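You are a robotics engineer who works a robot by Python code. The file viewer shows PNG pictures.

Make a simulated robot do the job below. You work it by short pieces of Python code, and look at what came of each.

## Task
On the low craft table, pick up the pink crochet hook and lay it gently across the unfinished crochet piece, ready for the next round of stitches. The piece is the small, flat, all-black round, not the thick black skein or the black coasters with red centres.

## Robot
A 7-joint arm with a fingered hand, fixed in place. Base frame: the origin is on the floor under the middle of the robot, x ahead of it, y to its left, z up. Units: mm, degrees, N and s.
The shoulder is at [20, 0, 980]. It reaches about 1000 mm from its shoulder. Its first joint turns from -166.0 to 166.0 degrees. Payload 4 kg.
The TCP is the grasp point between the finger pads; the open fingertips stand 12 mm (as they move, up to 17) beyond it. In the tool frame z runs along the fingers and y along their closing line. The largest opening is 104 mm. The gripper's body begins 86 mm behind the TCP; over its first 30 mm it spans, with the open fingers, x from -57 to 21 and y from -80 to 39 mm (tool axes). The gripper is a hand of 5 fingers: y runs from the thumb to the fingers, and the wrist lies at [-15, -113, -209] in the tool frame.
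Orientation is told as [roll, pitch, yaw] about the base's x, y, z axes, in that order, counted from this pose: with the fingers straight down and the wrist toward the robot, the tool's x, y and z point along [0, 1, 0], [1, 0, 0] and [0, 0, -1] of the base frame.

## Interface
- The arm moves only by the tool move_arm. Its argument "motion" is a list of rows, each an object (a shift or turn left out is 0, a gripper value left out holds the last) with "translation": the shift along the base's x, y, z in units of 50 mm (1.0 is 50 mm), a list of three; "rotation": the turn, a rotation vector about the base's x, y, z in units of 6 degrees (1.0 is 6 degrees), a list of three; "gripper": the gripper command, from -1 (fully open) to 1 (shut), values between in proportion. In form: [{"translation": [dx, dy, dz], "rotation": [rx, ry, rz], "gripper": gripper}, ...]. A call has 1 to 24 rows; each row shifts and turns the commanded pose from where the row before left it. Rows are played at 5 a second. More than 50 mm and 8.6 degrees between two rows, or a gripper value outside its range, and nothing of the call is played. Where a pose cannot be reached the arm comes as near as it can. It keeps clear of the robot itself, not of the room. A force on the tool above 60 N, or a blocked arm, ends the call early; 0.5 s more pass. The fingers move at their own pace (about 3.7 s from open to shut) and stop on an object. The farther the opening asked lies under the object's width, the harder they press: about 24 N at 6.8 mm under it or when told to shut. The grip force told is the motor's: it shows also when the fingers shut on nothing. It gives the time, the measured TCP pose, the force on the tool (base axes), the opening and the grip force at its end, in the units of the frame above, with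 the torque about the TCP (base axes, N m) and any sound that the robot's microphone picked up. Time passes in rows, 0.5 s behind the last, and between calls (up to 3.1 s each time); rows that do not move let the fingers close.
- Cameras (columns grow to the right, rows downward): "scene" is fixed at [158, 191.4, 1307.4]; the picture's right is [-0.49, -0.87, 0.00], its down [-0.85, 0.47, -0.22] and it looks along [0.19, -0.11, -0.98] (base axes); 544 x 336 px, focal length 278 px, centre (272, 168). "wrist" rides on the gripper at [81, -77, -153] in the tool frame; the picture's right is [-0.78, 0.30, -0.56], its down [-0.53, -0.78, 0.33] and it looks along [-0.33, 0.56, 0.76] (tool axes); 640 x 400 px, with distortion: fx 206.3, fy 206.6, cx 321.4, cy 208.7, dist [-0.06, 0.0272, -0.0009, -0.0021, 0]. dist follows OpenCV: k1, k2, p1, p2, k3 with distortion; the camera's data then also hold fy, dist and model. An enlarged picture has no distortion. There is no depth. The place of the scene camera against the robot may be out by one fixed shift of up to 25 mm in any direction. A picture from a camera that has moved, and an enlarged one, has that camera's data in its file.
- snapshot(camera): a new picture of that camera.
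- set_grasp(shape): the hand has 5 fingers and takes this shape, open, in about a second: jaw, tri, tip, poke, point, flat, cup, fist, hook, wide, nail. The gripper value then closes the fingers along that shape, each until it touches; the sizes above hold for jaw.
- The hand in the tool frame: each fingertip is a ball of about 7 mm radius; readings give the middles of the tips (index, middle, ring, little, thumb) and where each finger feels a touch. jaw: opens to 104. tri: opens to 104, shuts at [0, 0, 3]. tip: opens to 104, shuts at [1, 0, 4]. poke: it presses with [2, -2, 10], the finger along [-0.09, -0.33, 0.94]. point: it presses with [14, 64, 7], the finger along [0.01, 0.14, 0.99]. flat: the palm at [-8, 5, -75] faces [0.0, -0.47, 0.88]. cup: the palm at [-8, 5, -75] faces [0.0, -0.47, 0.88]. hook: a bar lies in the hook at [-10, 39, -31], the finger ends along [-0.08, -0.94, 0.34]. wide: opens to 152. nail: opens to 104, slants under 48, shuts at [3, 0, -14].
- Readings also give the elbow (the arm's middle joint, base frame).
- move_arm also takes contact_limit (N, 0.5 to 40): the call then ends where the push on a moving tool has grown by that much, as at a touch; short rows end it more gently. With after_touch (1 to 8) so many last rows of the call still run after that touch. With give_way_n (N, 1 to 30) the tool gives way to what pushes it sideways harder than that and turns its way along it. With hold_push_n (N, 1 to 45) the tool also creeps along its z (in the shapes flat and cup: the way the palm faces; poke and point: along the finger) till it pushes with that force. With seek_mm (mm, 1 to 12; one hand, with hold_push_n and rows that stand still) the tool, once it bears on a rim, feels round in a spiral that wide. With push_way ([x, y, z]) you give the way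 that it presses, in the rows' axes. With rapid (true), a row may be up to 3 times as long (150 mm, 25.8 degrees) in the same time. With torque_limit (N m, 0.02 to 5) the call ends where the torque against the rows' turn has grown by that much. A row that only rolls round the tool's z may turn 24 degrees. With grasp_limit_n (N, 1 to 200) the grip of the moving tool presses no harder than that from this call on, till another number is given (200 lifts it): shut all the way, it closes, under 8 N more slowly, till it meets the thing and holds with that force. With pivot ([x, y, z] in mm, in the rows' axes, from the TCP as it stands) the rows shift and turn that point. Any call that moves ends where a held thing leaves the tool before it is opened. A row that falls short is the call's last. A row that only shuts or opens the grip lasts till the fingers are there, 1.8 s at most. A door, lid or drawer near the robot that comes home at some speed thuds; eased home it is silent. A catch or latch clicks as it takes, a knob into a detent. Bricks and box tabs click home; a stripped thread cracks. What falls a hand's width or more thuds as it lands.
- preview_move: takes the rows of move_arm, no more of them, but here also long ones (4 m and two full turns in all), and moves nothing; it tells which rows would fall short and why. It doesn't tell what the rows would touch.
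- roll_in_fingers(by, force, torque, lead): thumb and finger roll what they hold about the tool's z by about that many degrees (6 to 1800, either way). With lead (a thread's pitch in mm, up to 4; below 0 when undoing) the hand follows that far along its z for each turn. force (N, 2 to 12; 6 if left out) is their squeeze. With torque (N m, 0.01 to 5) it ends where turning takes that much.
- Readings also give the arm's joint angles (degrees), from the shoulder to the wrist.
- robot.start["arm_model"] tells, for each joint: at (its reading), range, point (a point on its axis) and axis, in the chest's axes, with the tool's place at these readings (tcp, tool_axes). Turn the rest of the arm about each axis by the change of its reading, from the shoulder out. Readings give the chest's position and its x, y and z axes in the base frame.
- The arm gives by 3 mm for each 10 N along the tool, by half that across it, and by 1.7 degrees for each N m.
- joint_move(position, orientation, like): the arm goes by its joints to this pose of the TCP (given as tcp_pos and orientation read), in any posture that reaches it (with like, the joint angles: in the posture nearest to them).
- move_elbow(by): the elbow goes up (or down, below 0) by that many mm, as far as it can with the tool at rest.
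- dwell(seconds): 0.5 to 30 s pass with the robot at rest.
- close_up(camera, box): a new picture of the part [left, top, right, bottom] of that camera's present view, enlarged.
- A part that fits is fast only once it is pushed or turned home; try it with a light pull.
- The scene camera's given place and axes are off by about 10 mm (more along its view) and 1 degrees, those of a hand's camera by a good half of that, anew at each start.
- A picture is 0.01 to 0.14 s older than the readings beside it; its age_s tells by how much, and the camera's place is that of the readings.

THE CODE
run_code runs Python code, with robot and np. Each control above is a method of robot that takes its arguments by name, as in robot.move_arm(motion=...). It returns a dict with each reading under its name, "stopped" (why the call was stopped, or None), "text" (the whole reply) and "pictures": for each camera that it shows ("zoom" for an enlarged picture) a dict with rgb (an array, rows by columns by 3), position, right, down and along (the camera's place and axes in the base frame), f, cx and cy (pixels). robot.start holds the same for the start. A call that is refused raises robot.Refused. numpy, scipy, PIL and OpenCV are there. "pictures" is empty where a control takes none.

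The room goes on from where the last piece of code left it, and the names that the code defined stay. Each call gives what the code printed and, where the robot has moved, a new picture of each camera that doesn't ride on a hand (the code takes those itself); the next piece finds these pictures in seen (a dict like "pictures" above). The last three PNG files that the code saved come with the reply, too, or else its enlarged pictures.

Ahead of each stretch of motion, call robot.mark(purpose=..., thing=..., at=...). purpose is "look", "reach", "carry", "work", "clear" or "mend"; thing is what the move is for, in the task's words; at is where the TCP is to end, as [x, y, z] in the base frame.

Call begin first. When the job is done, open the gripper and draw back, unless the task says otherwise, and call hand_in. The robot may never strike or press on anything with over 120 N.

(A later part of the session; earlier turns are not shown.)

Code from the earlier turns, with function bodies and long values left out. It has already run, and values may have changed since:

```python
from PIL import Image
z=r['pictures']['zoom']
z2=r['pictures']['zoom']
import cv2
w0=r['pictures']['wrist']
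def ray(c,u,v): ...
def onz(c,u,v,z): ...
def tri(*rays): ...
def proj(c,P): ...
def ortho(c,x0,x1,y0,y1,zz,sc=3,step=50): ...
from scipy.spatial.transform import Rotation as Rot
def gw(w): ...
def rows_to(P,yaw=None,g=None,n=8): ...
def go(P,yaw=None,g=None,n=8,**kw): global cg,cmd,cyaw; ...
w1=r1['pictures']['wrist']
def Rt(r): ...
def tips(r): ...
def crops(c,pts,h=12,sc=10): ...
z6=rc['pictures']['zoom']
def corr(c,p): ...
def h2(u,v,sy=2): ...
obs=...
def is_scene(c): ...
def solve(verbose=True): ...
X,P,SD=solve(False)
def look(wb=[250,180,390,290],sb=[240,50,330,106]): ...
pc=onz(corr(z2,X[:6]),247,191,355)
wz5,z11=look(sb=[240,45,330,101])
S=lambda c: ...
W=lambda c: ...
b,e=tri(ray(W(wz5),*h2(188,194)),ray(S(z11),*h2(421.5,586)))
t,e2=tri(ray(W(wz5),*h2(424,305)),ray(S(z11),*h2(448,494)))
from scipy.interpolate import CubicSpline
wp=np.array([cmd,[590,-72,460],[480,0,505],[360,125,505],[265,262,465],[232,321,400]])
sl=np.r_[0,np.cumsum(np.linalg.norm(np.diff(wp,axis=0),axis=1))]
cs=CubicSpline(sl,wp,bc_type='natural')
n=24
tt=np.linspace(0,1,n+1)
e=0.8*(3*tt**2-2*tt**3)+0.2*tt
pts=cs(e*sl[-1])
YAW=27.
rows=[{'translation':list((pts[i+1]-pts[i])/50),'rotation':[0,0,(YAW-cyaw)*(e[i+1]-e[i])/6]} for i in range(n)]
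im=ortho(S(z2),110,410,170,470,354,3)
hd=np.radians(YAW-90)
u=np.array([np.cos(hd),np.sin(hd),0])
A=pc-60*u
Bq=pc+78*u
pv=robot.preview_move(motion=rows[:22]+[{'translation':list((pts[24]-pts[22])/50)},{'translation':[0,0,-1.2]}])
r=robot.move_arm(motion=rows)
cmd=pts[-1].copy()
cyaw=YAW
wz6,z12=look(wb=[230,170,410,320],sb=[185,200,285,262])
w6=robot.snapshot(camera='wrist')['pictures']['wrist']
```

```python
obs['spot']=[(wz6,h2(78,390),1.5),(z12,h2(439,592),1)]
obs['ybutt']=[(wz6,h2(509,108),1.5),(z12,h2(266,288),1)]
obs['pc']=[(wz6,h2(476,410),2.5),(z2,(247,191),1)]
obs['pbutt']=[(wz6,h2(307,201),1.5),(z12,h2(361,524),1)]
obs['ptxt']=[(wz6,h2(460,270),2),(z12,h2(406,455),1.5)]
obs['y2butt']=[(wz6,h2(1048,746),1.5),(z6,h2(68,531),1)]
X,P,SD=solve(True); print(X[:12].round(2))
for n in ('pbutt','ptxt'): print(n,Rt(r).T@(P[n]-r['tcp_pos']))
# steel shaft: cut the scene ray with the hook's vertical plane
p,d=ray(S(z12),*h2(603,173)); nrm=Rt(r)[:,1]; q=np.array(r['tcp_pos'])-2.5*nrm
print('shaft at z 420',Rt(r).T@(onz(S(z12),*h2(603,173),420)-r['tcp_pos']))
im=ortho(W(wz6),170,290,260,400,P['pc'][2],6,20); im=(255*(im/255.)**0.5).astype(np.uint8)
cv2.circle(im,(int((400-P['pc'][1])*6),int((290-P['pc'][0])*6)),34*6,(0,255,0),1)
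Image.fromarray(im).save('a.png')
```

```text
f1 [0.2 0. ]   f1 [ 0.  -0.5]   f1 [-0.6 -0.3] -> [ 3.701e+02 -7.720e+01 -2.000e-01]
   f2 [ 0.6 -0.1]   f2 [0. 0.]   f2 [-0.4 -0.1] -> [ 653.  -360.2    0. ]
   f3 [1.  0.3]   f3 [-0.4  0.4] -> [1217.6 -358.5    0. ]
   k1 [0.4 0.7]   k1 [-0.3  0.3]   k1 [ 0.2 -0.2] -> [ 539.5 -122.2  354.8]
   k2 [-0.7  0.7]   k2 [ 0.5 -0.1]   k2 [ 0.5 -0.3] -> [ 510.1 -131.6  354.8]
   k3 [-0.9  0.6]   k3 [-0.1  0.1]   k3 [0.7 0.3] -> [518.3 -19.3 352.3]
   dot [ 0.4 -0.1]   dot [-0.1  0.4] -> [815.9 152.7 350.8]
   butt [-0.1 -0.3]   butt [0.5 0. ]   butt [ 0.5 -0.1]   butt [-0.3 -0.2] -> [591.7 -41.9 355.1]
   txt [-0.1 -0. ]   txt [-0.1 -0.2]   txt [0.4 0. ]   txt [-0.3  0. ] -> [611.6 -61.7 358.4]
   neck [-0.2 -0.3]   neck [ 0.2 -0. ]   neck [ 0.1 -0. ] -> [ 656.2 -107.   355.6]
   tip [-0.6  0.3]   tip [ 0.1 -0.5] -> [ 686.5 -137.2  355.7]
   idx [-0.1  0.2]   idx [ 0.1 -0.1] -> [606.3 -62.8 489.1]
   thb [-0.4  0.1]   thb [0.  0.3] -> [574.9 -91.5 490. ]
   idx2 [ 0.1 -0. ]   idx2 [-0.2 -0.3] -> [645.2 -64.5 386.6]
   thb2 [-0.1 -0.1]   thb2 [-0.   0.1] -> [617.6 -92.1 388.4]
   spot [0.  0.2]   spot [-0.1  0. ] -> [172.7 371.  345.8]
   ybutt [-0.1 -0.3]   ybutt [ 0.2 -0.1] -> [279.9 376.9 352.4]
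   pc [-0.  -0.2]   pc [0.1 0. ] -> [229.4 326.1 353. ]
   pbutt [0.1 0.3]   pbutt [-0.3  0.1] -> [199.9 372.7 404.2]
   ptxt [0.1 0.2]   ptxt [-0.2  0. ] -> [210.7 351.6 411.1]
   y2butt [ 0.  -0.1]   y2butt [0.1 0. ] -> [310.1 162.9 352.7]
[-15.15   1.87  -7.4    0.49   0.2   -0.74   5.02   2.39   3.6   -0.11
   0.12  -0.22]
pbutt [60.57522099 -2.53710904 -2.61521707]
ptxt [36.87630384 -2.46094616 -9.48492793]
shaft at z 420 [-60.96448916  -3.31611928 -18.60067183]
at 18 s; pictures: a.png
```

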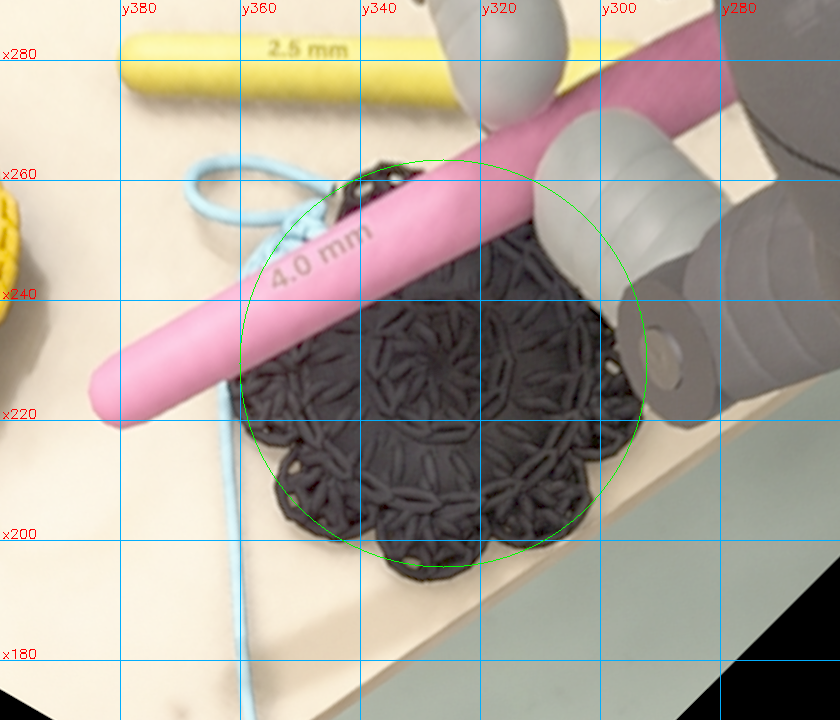

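```python
Rn=Rt(r); axis=np.array([np.cos(np.radians(27)),np.sin(np.radians(27)),0]); ang=6.0
R2=Rot.from_rotvec(axis*np.radians(ang)).as_matrix()@Rn
gp=np.array([2.5,-2.8,-10.])
tgt=np.array([229.3,326.7,372.])-R2@gp; d=tgt-np.array(r['tcp_pos']); print(tgt,d)
robot.mark(purpose='carry',thing='pink crochet hook',at=[float(round(tgt[0])),float(round(tgt[1])),349])
fr=[0.15,0.25,0.25,0.2,0.15]
rows=[{'translation':list(d*f/50),'rotation':list(axis*ang*f/6)} for f in fr]+[{'translation':[0,0,-3/50]}]*2+[{'translation':[0,0,-1/50]}]*13
r=robot.move_arm(motion=rows,contact_limit=1.5); print(r['text']); print(np.array(r['tcp_pos'])+Rt(r)@gp)
wz7,z13=look(wb=[230,170,410,320],sb=[185,200,285,262])
```

```text
[232.42680911 326.70188585 361.78662342] [  2.72680911   6.80188585 -39.71337658]
time: 22.3
tcp_pos: [233.2, 327.1, 349.7]
orientation: [6.0, 0.0, 27.0]
wrist_force: [0.5, 0.6, 1.0]
torque: [0.02, 0.01, 0.03]
gripper_width: 4.5
grasp_force: 4.9
shape: nail
fingertips: [[3.7, 6.5, -13.6], [-8.8, -3.0, -57.3], [-25.3, -5.2, -63.7], [-36.4, -5.9, -69.0], [1.9, -12.5, -15.3]]
touch: [[1.1, 1.9, -9.2], -, -, -, [3.1, -7.6, -10.6]]
joint angles: [-22.3, 108.6, 27.8, 96.6, 9.5, -62.4, -27.5]
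elbow: [352.3, 134.0, 861.0]
joints allow a turn about the tool's z of: [320.0, -360.0]
chest position: [0.2, -0.9, 980.0]
chest axes: [[1.0, 0.0, 0.0], [0.0, 1.0, 0.0], [0.0, 0.0, 1.0]]
stopped in row 14: the force on the tool changed by as much as was asked; the commanded pose now lies on the row's line, as far along as the tool got
[230.05097229 327.11278492 359.90654011]
at 22 s; pictures: scene, a.png, b.png
```

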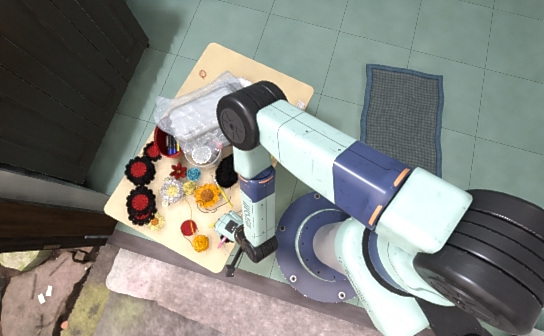

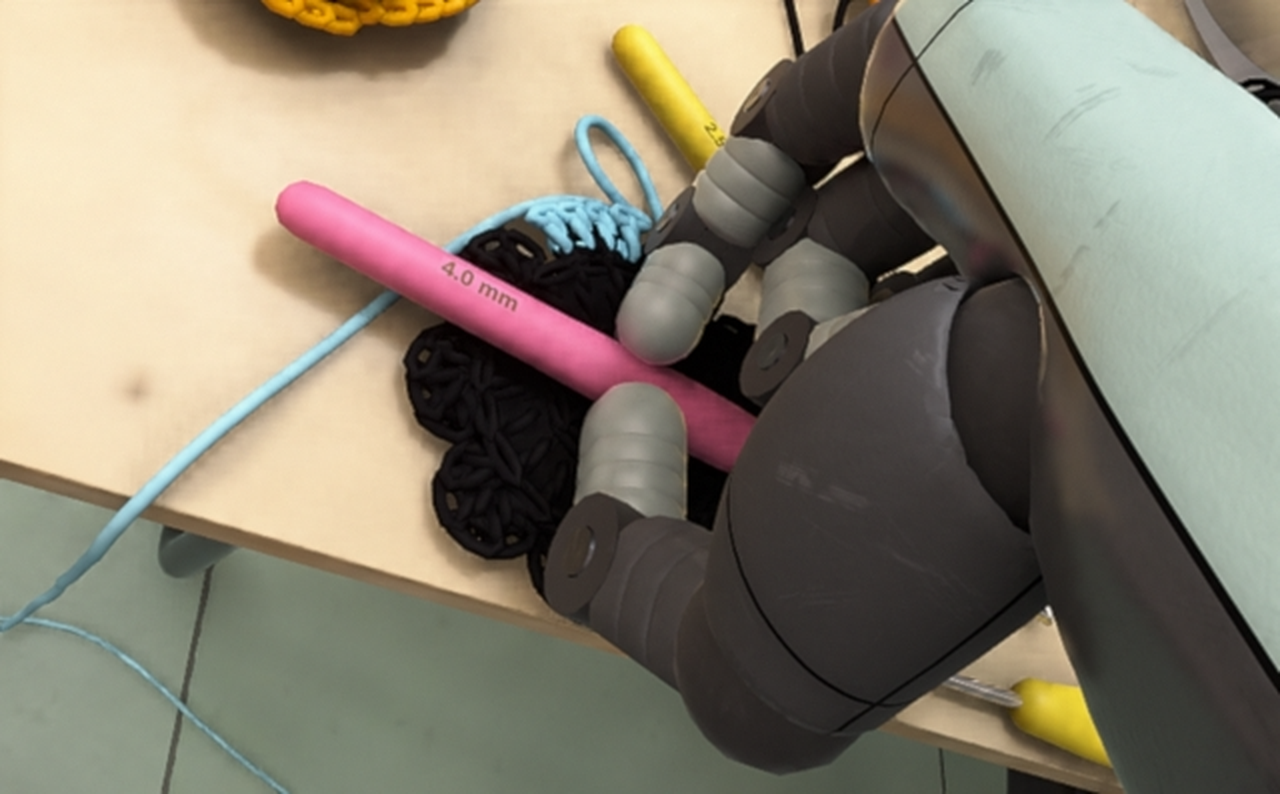

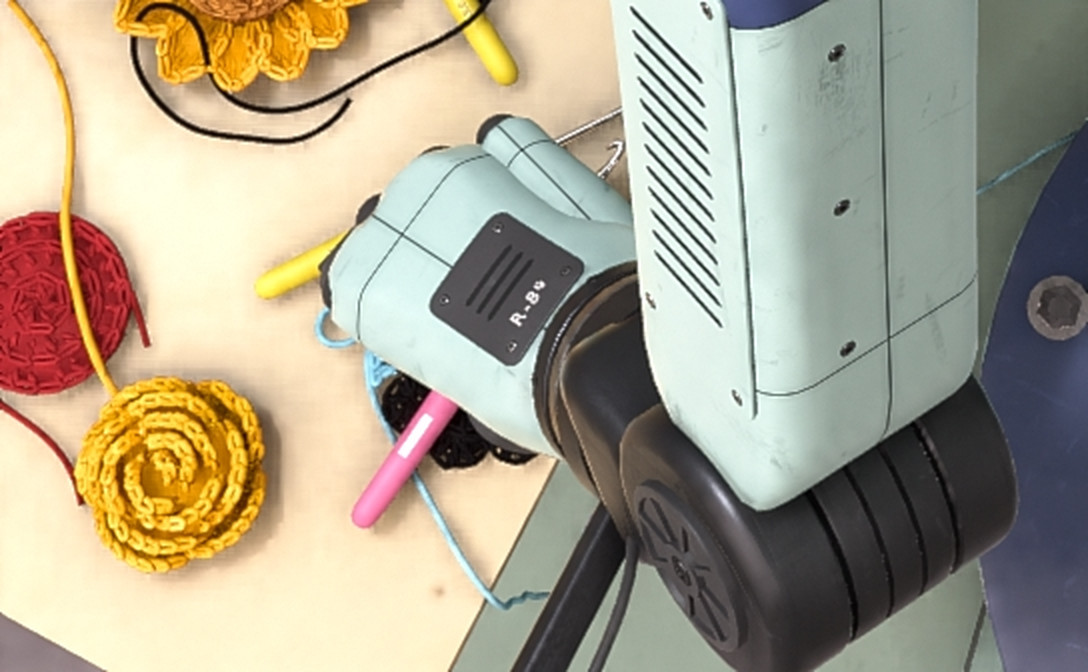

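```python
rd=robot.dwell(seconds=0.6); print(rd['text'])
print('butt',tri(ray(W(wz7),*h2(304,207)),ray(S(z13),*h2(365,515))))
print('spot',tri(ray(W(wz7),*h2(135,386)),ray(S(z13),*h2(439,592))))
print('ybutt',tri(ray(W(wz7),*h2(631,44)),ray(S(z13),*h2(266,288))))
```

```text
time: 22.9
tcp_pos: [233.3, 327.2, 349.7]
orientation: [6.0, 0.0, 27.0]
wrist_force: [0.1, -0.5, 0.3]
mean force: [-0.17, 0.36, 0.58]
torque: [-0.02, 0.01, 0.02]
gripper_width: 4.5
grasp_force: 4.9
shape: nail
fingertips: [[3.7, 6.5, -13.6], [-8.8, -3.0, -57.3], [-25.3, -5.2, -63.7], [-36.4, -5.9, -69.0], [1.9, -12.5, -15.3]]
touch: [[1.8, 2.3, -9.3], -, -, -, [3.2, -7.4, -11.0]]
joint angles: [-22.3, 108.6, 27.8, 96.6, 9.4, -62.4, -27.5]
elbow: [352.3, 134.0, 861.0]
chest position: [0.2, -0.9, 980.0]
chest axes: [[1.0, 0.0, 0.0], [0.0, 1.0, 0.0], [0.0, 0.0, 1.0]]
butt (array([203.6, 378.3, 358. ]), [0.4, 0.4])
spot (array([172.7, 370. , 349. ]), [0.4, 0.4])
ybutt (array([279.9, 376.3, 352.6]), [0.7, 0.7])
at 23 s; pictures: scene
```

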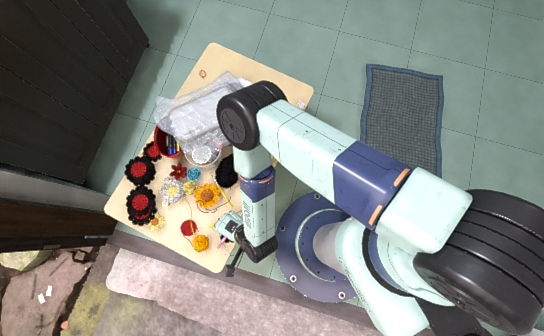

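```python
robot.mark(purpose='clear',thing='pink crochet hook',at=[233,327,380])
r=robot.move_arm(motion=[{'gripper':gw(w)} for w in (13,17,22)]+[{'gripper':gw(22)}]); print(r['text'])
wz8,z14=look(wb=[230,170,410,320],sb=[185,200,285,262])
```

```text
time: 24.9
tcp_pos: [233.3, 327.2, 349.5]
orientation: [6.0, 0.0, 27.0]
wrist_force: [0.5, 0.2, 1.2]
mean force: [0.0, 0.34, 0.14]
torque: [-0.03, -0.03, 0.0]
gripper_width: 22.6
grasp_force: 0.0
shape: nail
fingertips: [[2.2, 18.8, -14.0], [-8.9, -4.2, -48.8], [-25.5, -6.8, -55.7], [-35.8, -8.7, -62.4], [1.2, -19.2, -15.7]]
joint angles: [-22.3, 108.7, 27.8, 96.6, 9.4, -62.4, -27.5]
elbow: [352.2, 136.3, 858.2]
joints allow a turn about the tool's z of: [320.0, -360.0]
chest position: [0.2, -0.9, 980.0]
chest axes: [[1.0, 0.0, 0.0], [0.0, 1.0, 0.0], [0.0, 0.0, 1.0]]
at 25 s; pictures: scene, a.png, b.png
```

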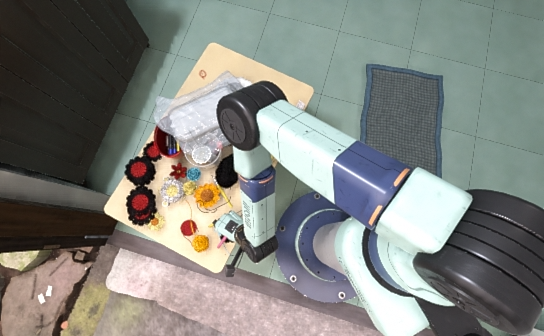

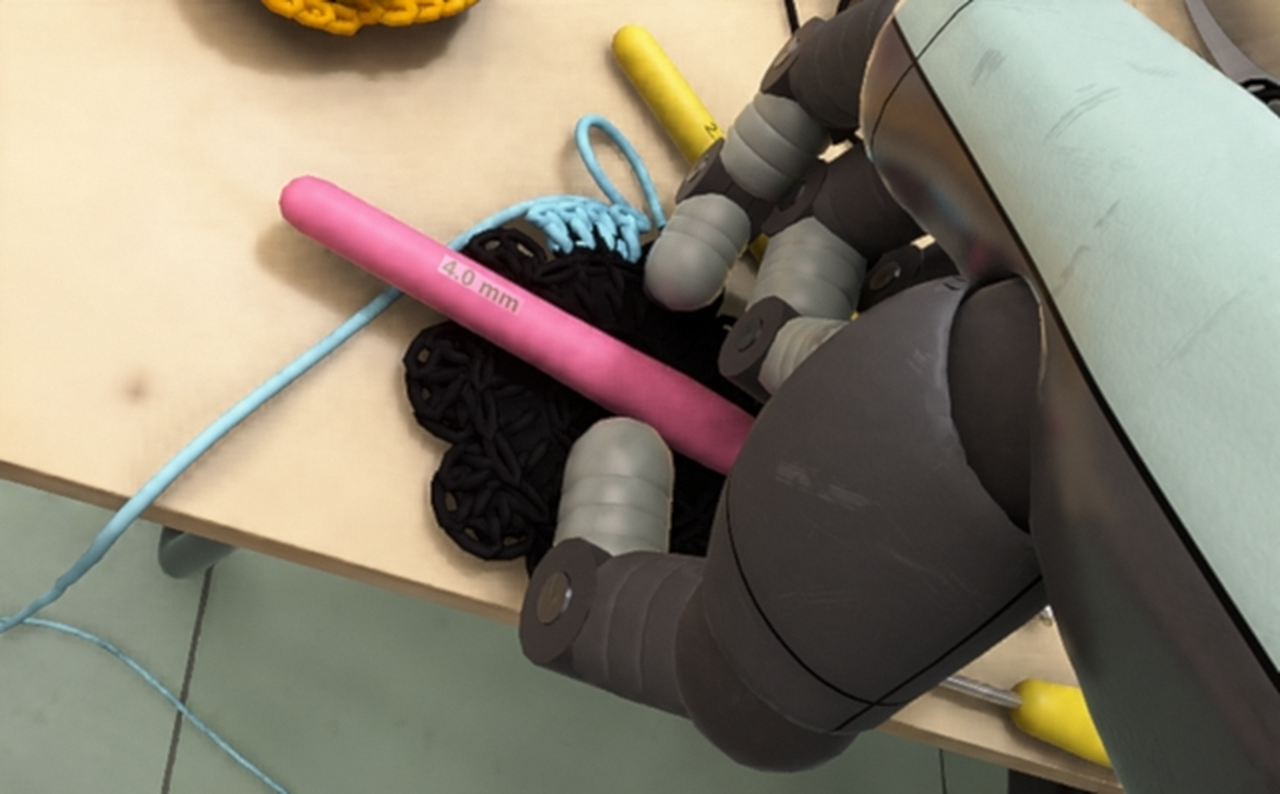

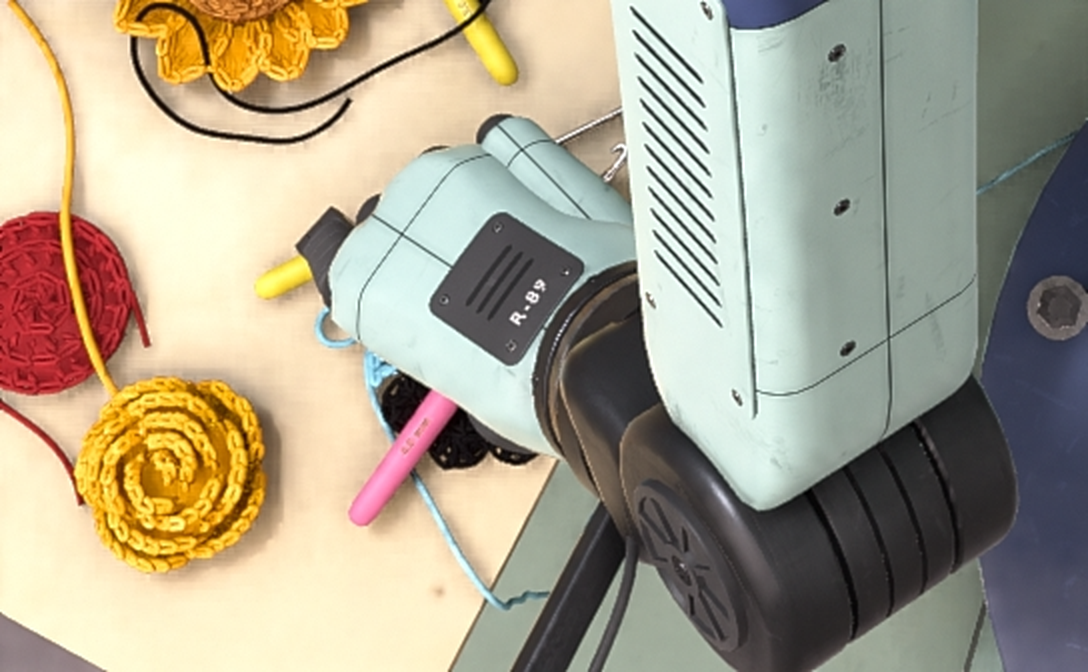

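```python
p0=np.array(r['tcp_pos']); end=np.array([335,180,550.])
robot.mark(purpose='clear',thing='pink crochet hook',at=list(map(float,end)))
c0=p0+[0,0,30]; c1=p0+[0,0,170]
n=10; tt=np.linspace(0,1,n+1); e=0.5*(3*tt**2-2*tt**3)+0.5*tt
pts=np.array([(1-t)**2*c0+2*t*(1-t)*c1+t*t*end for t in e])
rows=[{'translation':[0,0,dz/50]} for dz in (5,10,15)]+[{'translation':list((pts[i+1]-pts[i])/50),'rotation':list(-axis*ang*(e[i+1]-e[i])/6),'gripper':(-1 if i>0 else gw(22))} for i in range(n)]
pv=robot.preview_move(motion=rows); print(pv['text'])
if 'every row is in reach' in pv['text']:
    r=robot.move_arm(motion=rows); print(r['text'])
    a=robot.close_up(camera='scene',box=[190,190,280,265])['pictures']['zoom']; Image.fromarray(np.hstack([z2['rgb'],a['rgb']])).save('a.png')
    b=robot.close_up(camera='scene',box=[90,30,330,290])['pictures']['zoom']; Image.fromarray(np.hstack([z['rgb'],b['rgb']])).save('b.png')
    w9=robot.snapshot(camera='wrist')['pictures']['wrist']; Image.fromarray(w9['rgb']).resize((1280,800),Image.LANCZOS).save('c.png')
```

```text
every row is in reach
fingertips at the last pose, as now bent (base frame): [[352.0, 190.0, 565.0], [336.0, 170.0, 599.0], [341.0, 155.0, 607.0], [345.0, 144.0, 613.0], [318.0, 173.0, 566.0]]
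time: 28.1
tcp_pos: [334.0, 180.7, 551.3]
orientation: [0.3, 0.1, 27.0]
wrist_force: [0.3, -0.1, -0.2]
torque: [0.0, -0.02, 0.05]
gripper_width: 98.3
grasp_force: 0.1
shape: nail
fingertips: [[-0.4, 58.8, 2.1], [-8.9, -4.2, -48.8], [-25.5, -6.8, -55.7], [-36.5, -8.0, -61.9], [-0.1, -60.6, 1.9]]
joint angles: [0.0, 72.4, 22.5, 128.2, 7.0, -53.8, -32.3]
elbow: [384.7, 2.2, 1094.5]
joints allow a turn about the tool's z of: [290.0, -250.0]
chest position: [0.2, -0.9, 980.0]
chest axes: [[1.0, 0.0, 0.0], [0.0, 1.0, 0.0], [0.0, 0.0, 1.0]]
at 28 s; pictures: scene, a.png, b.png, c.png
```

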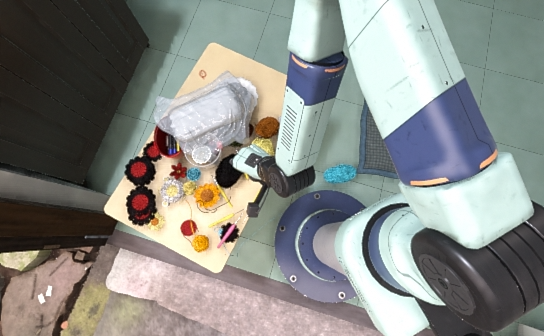

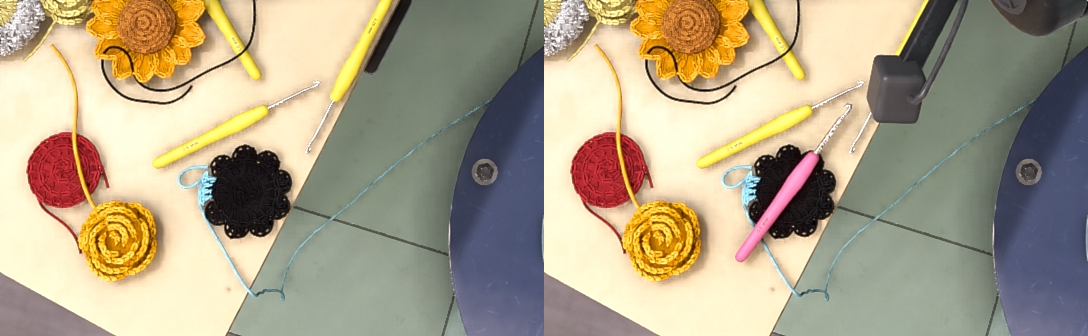

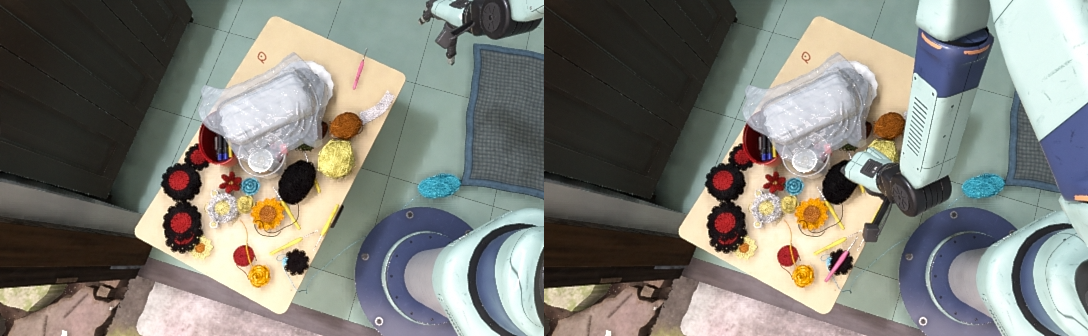

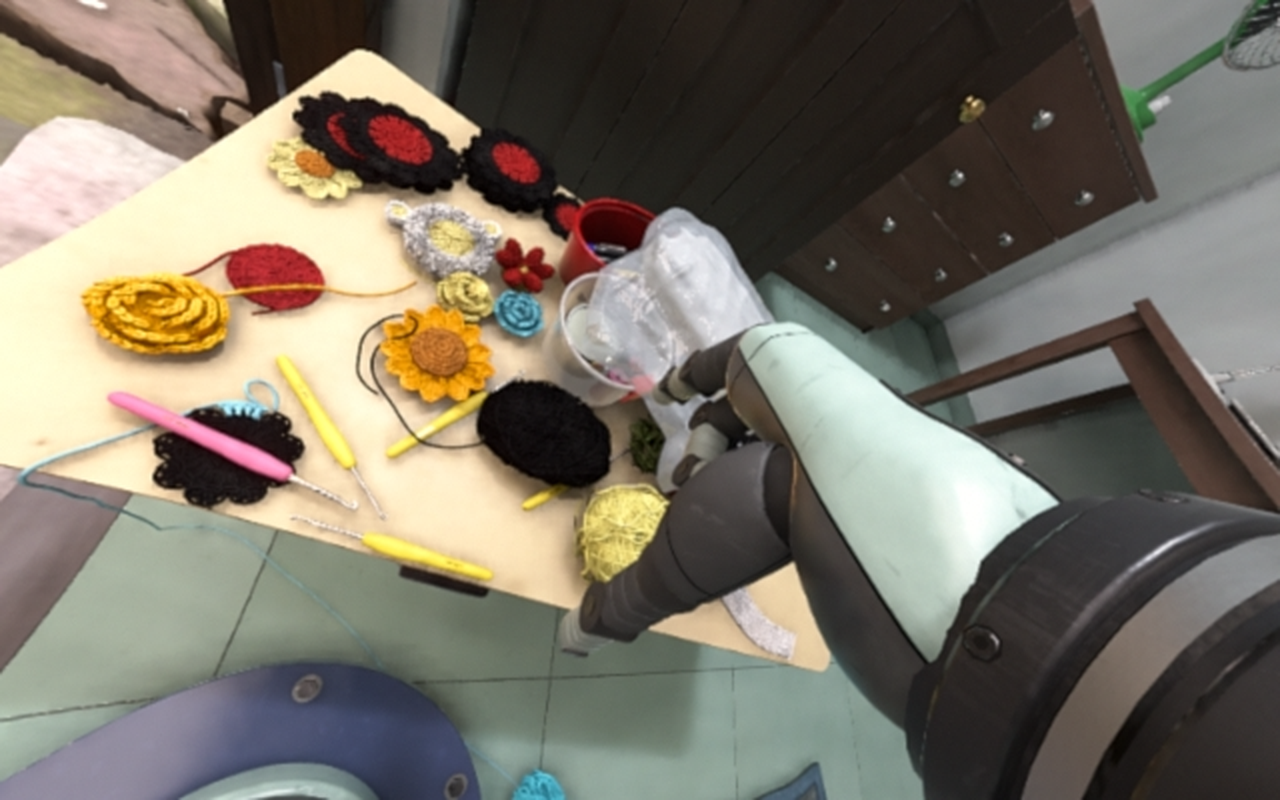

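Request:
hand_in()

```text
Handed in.
```

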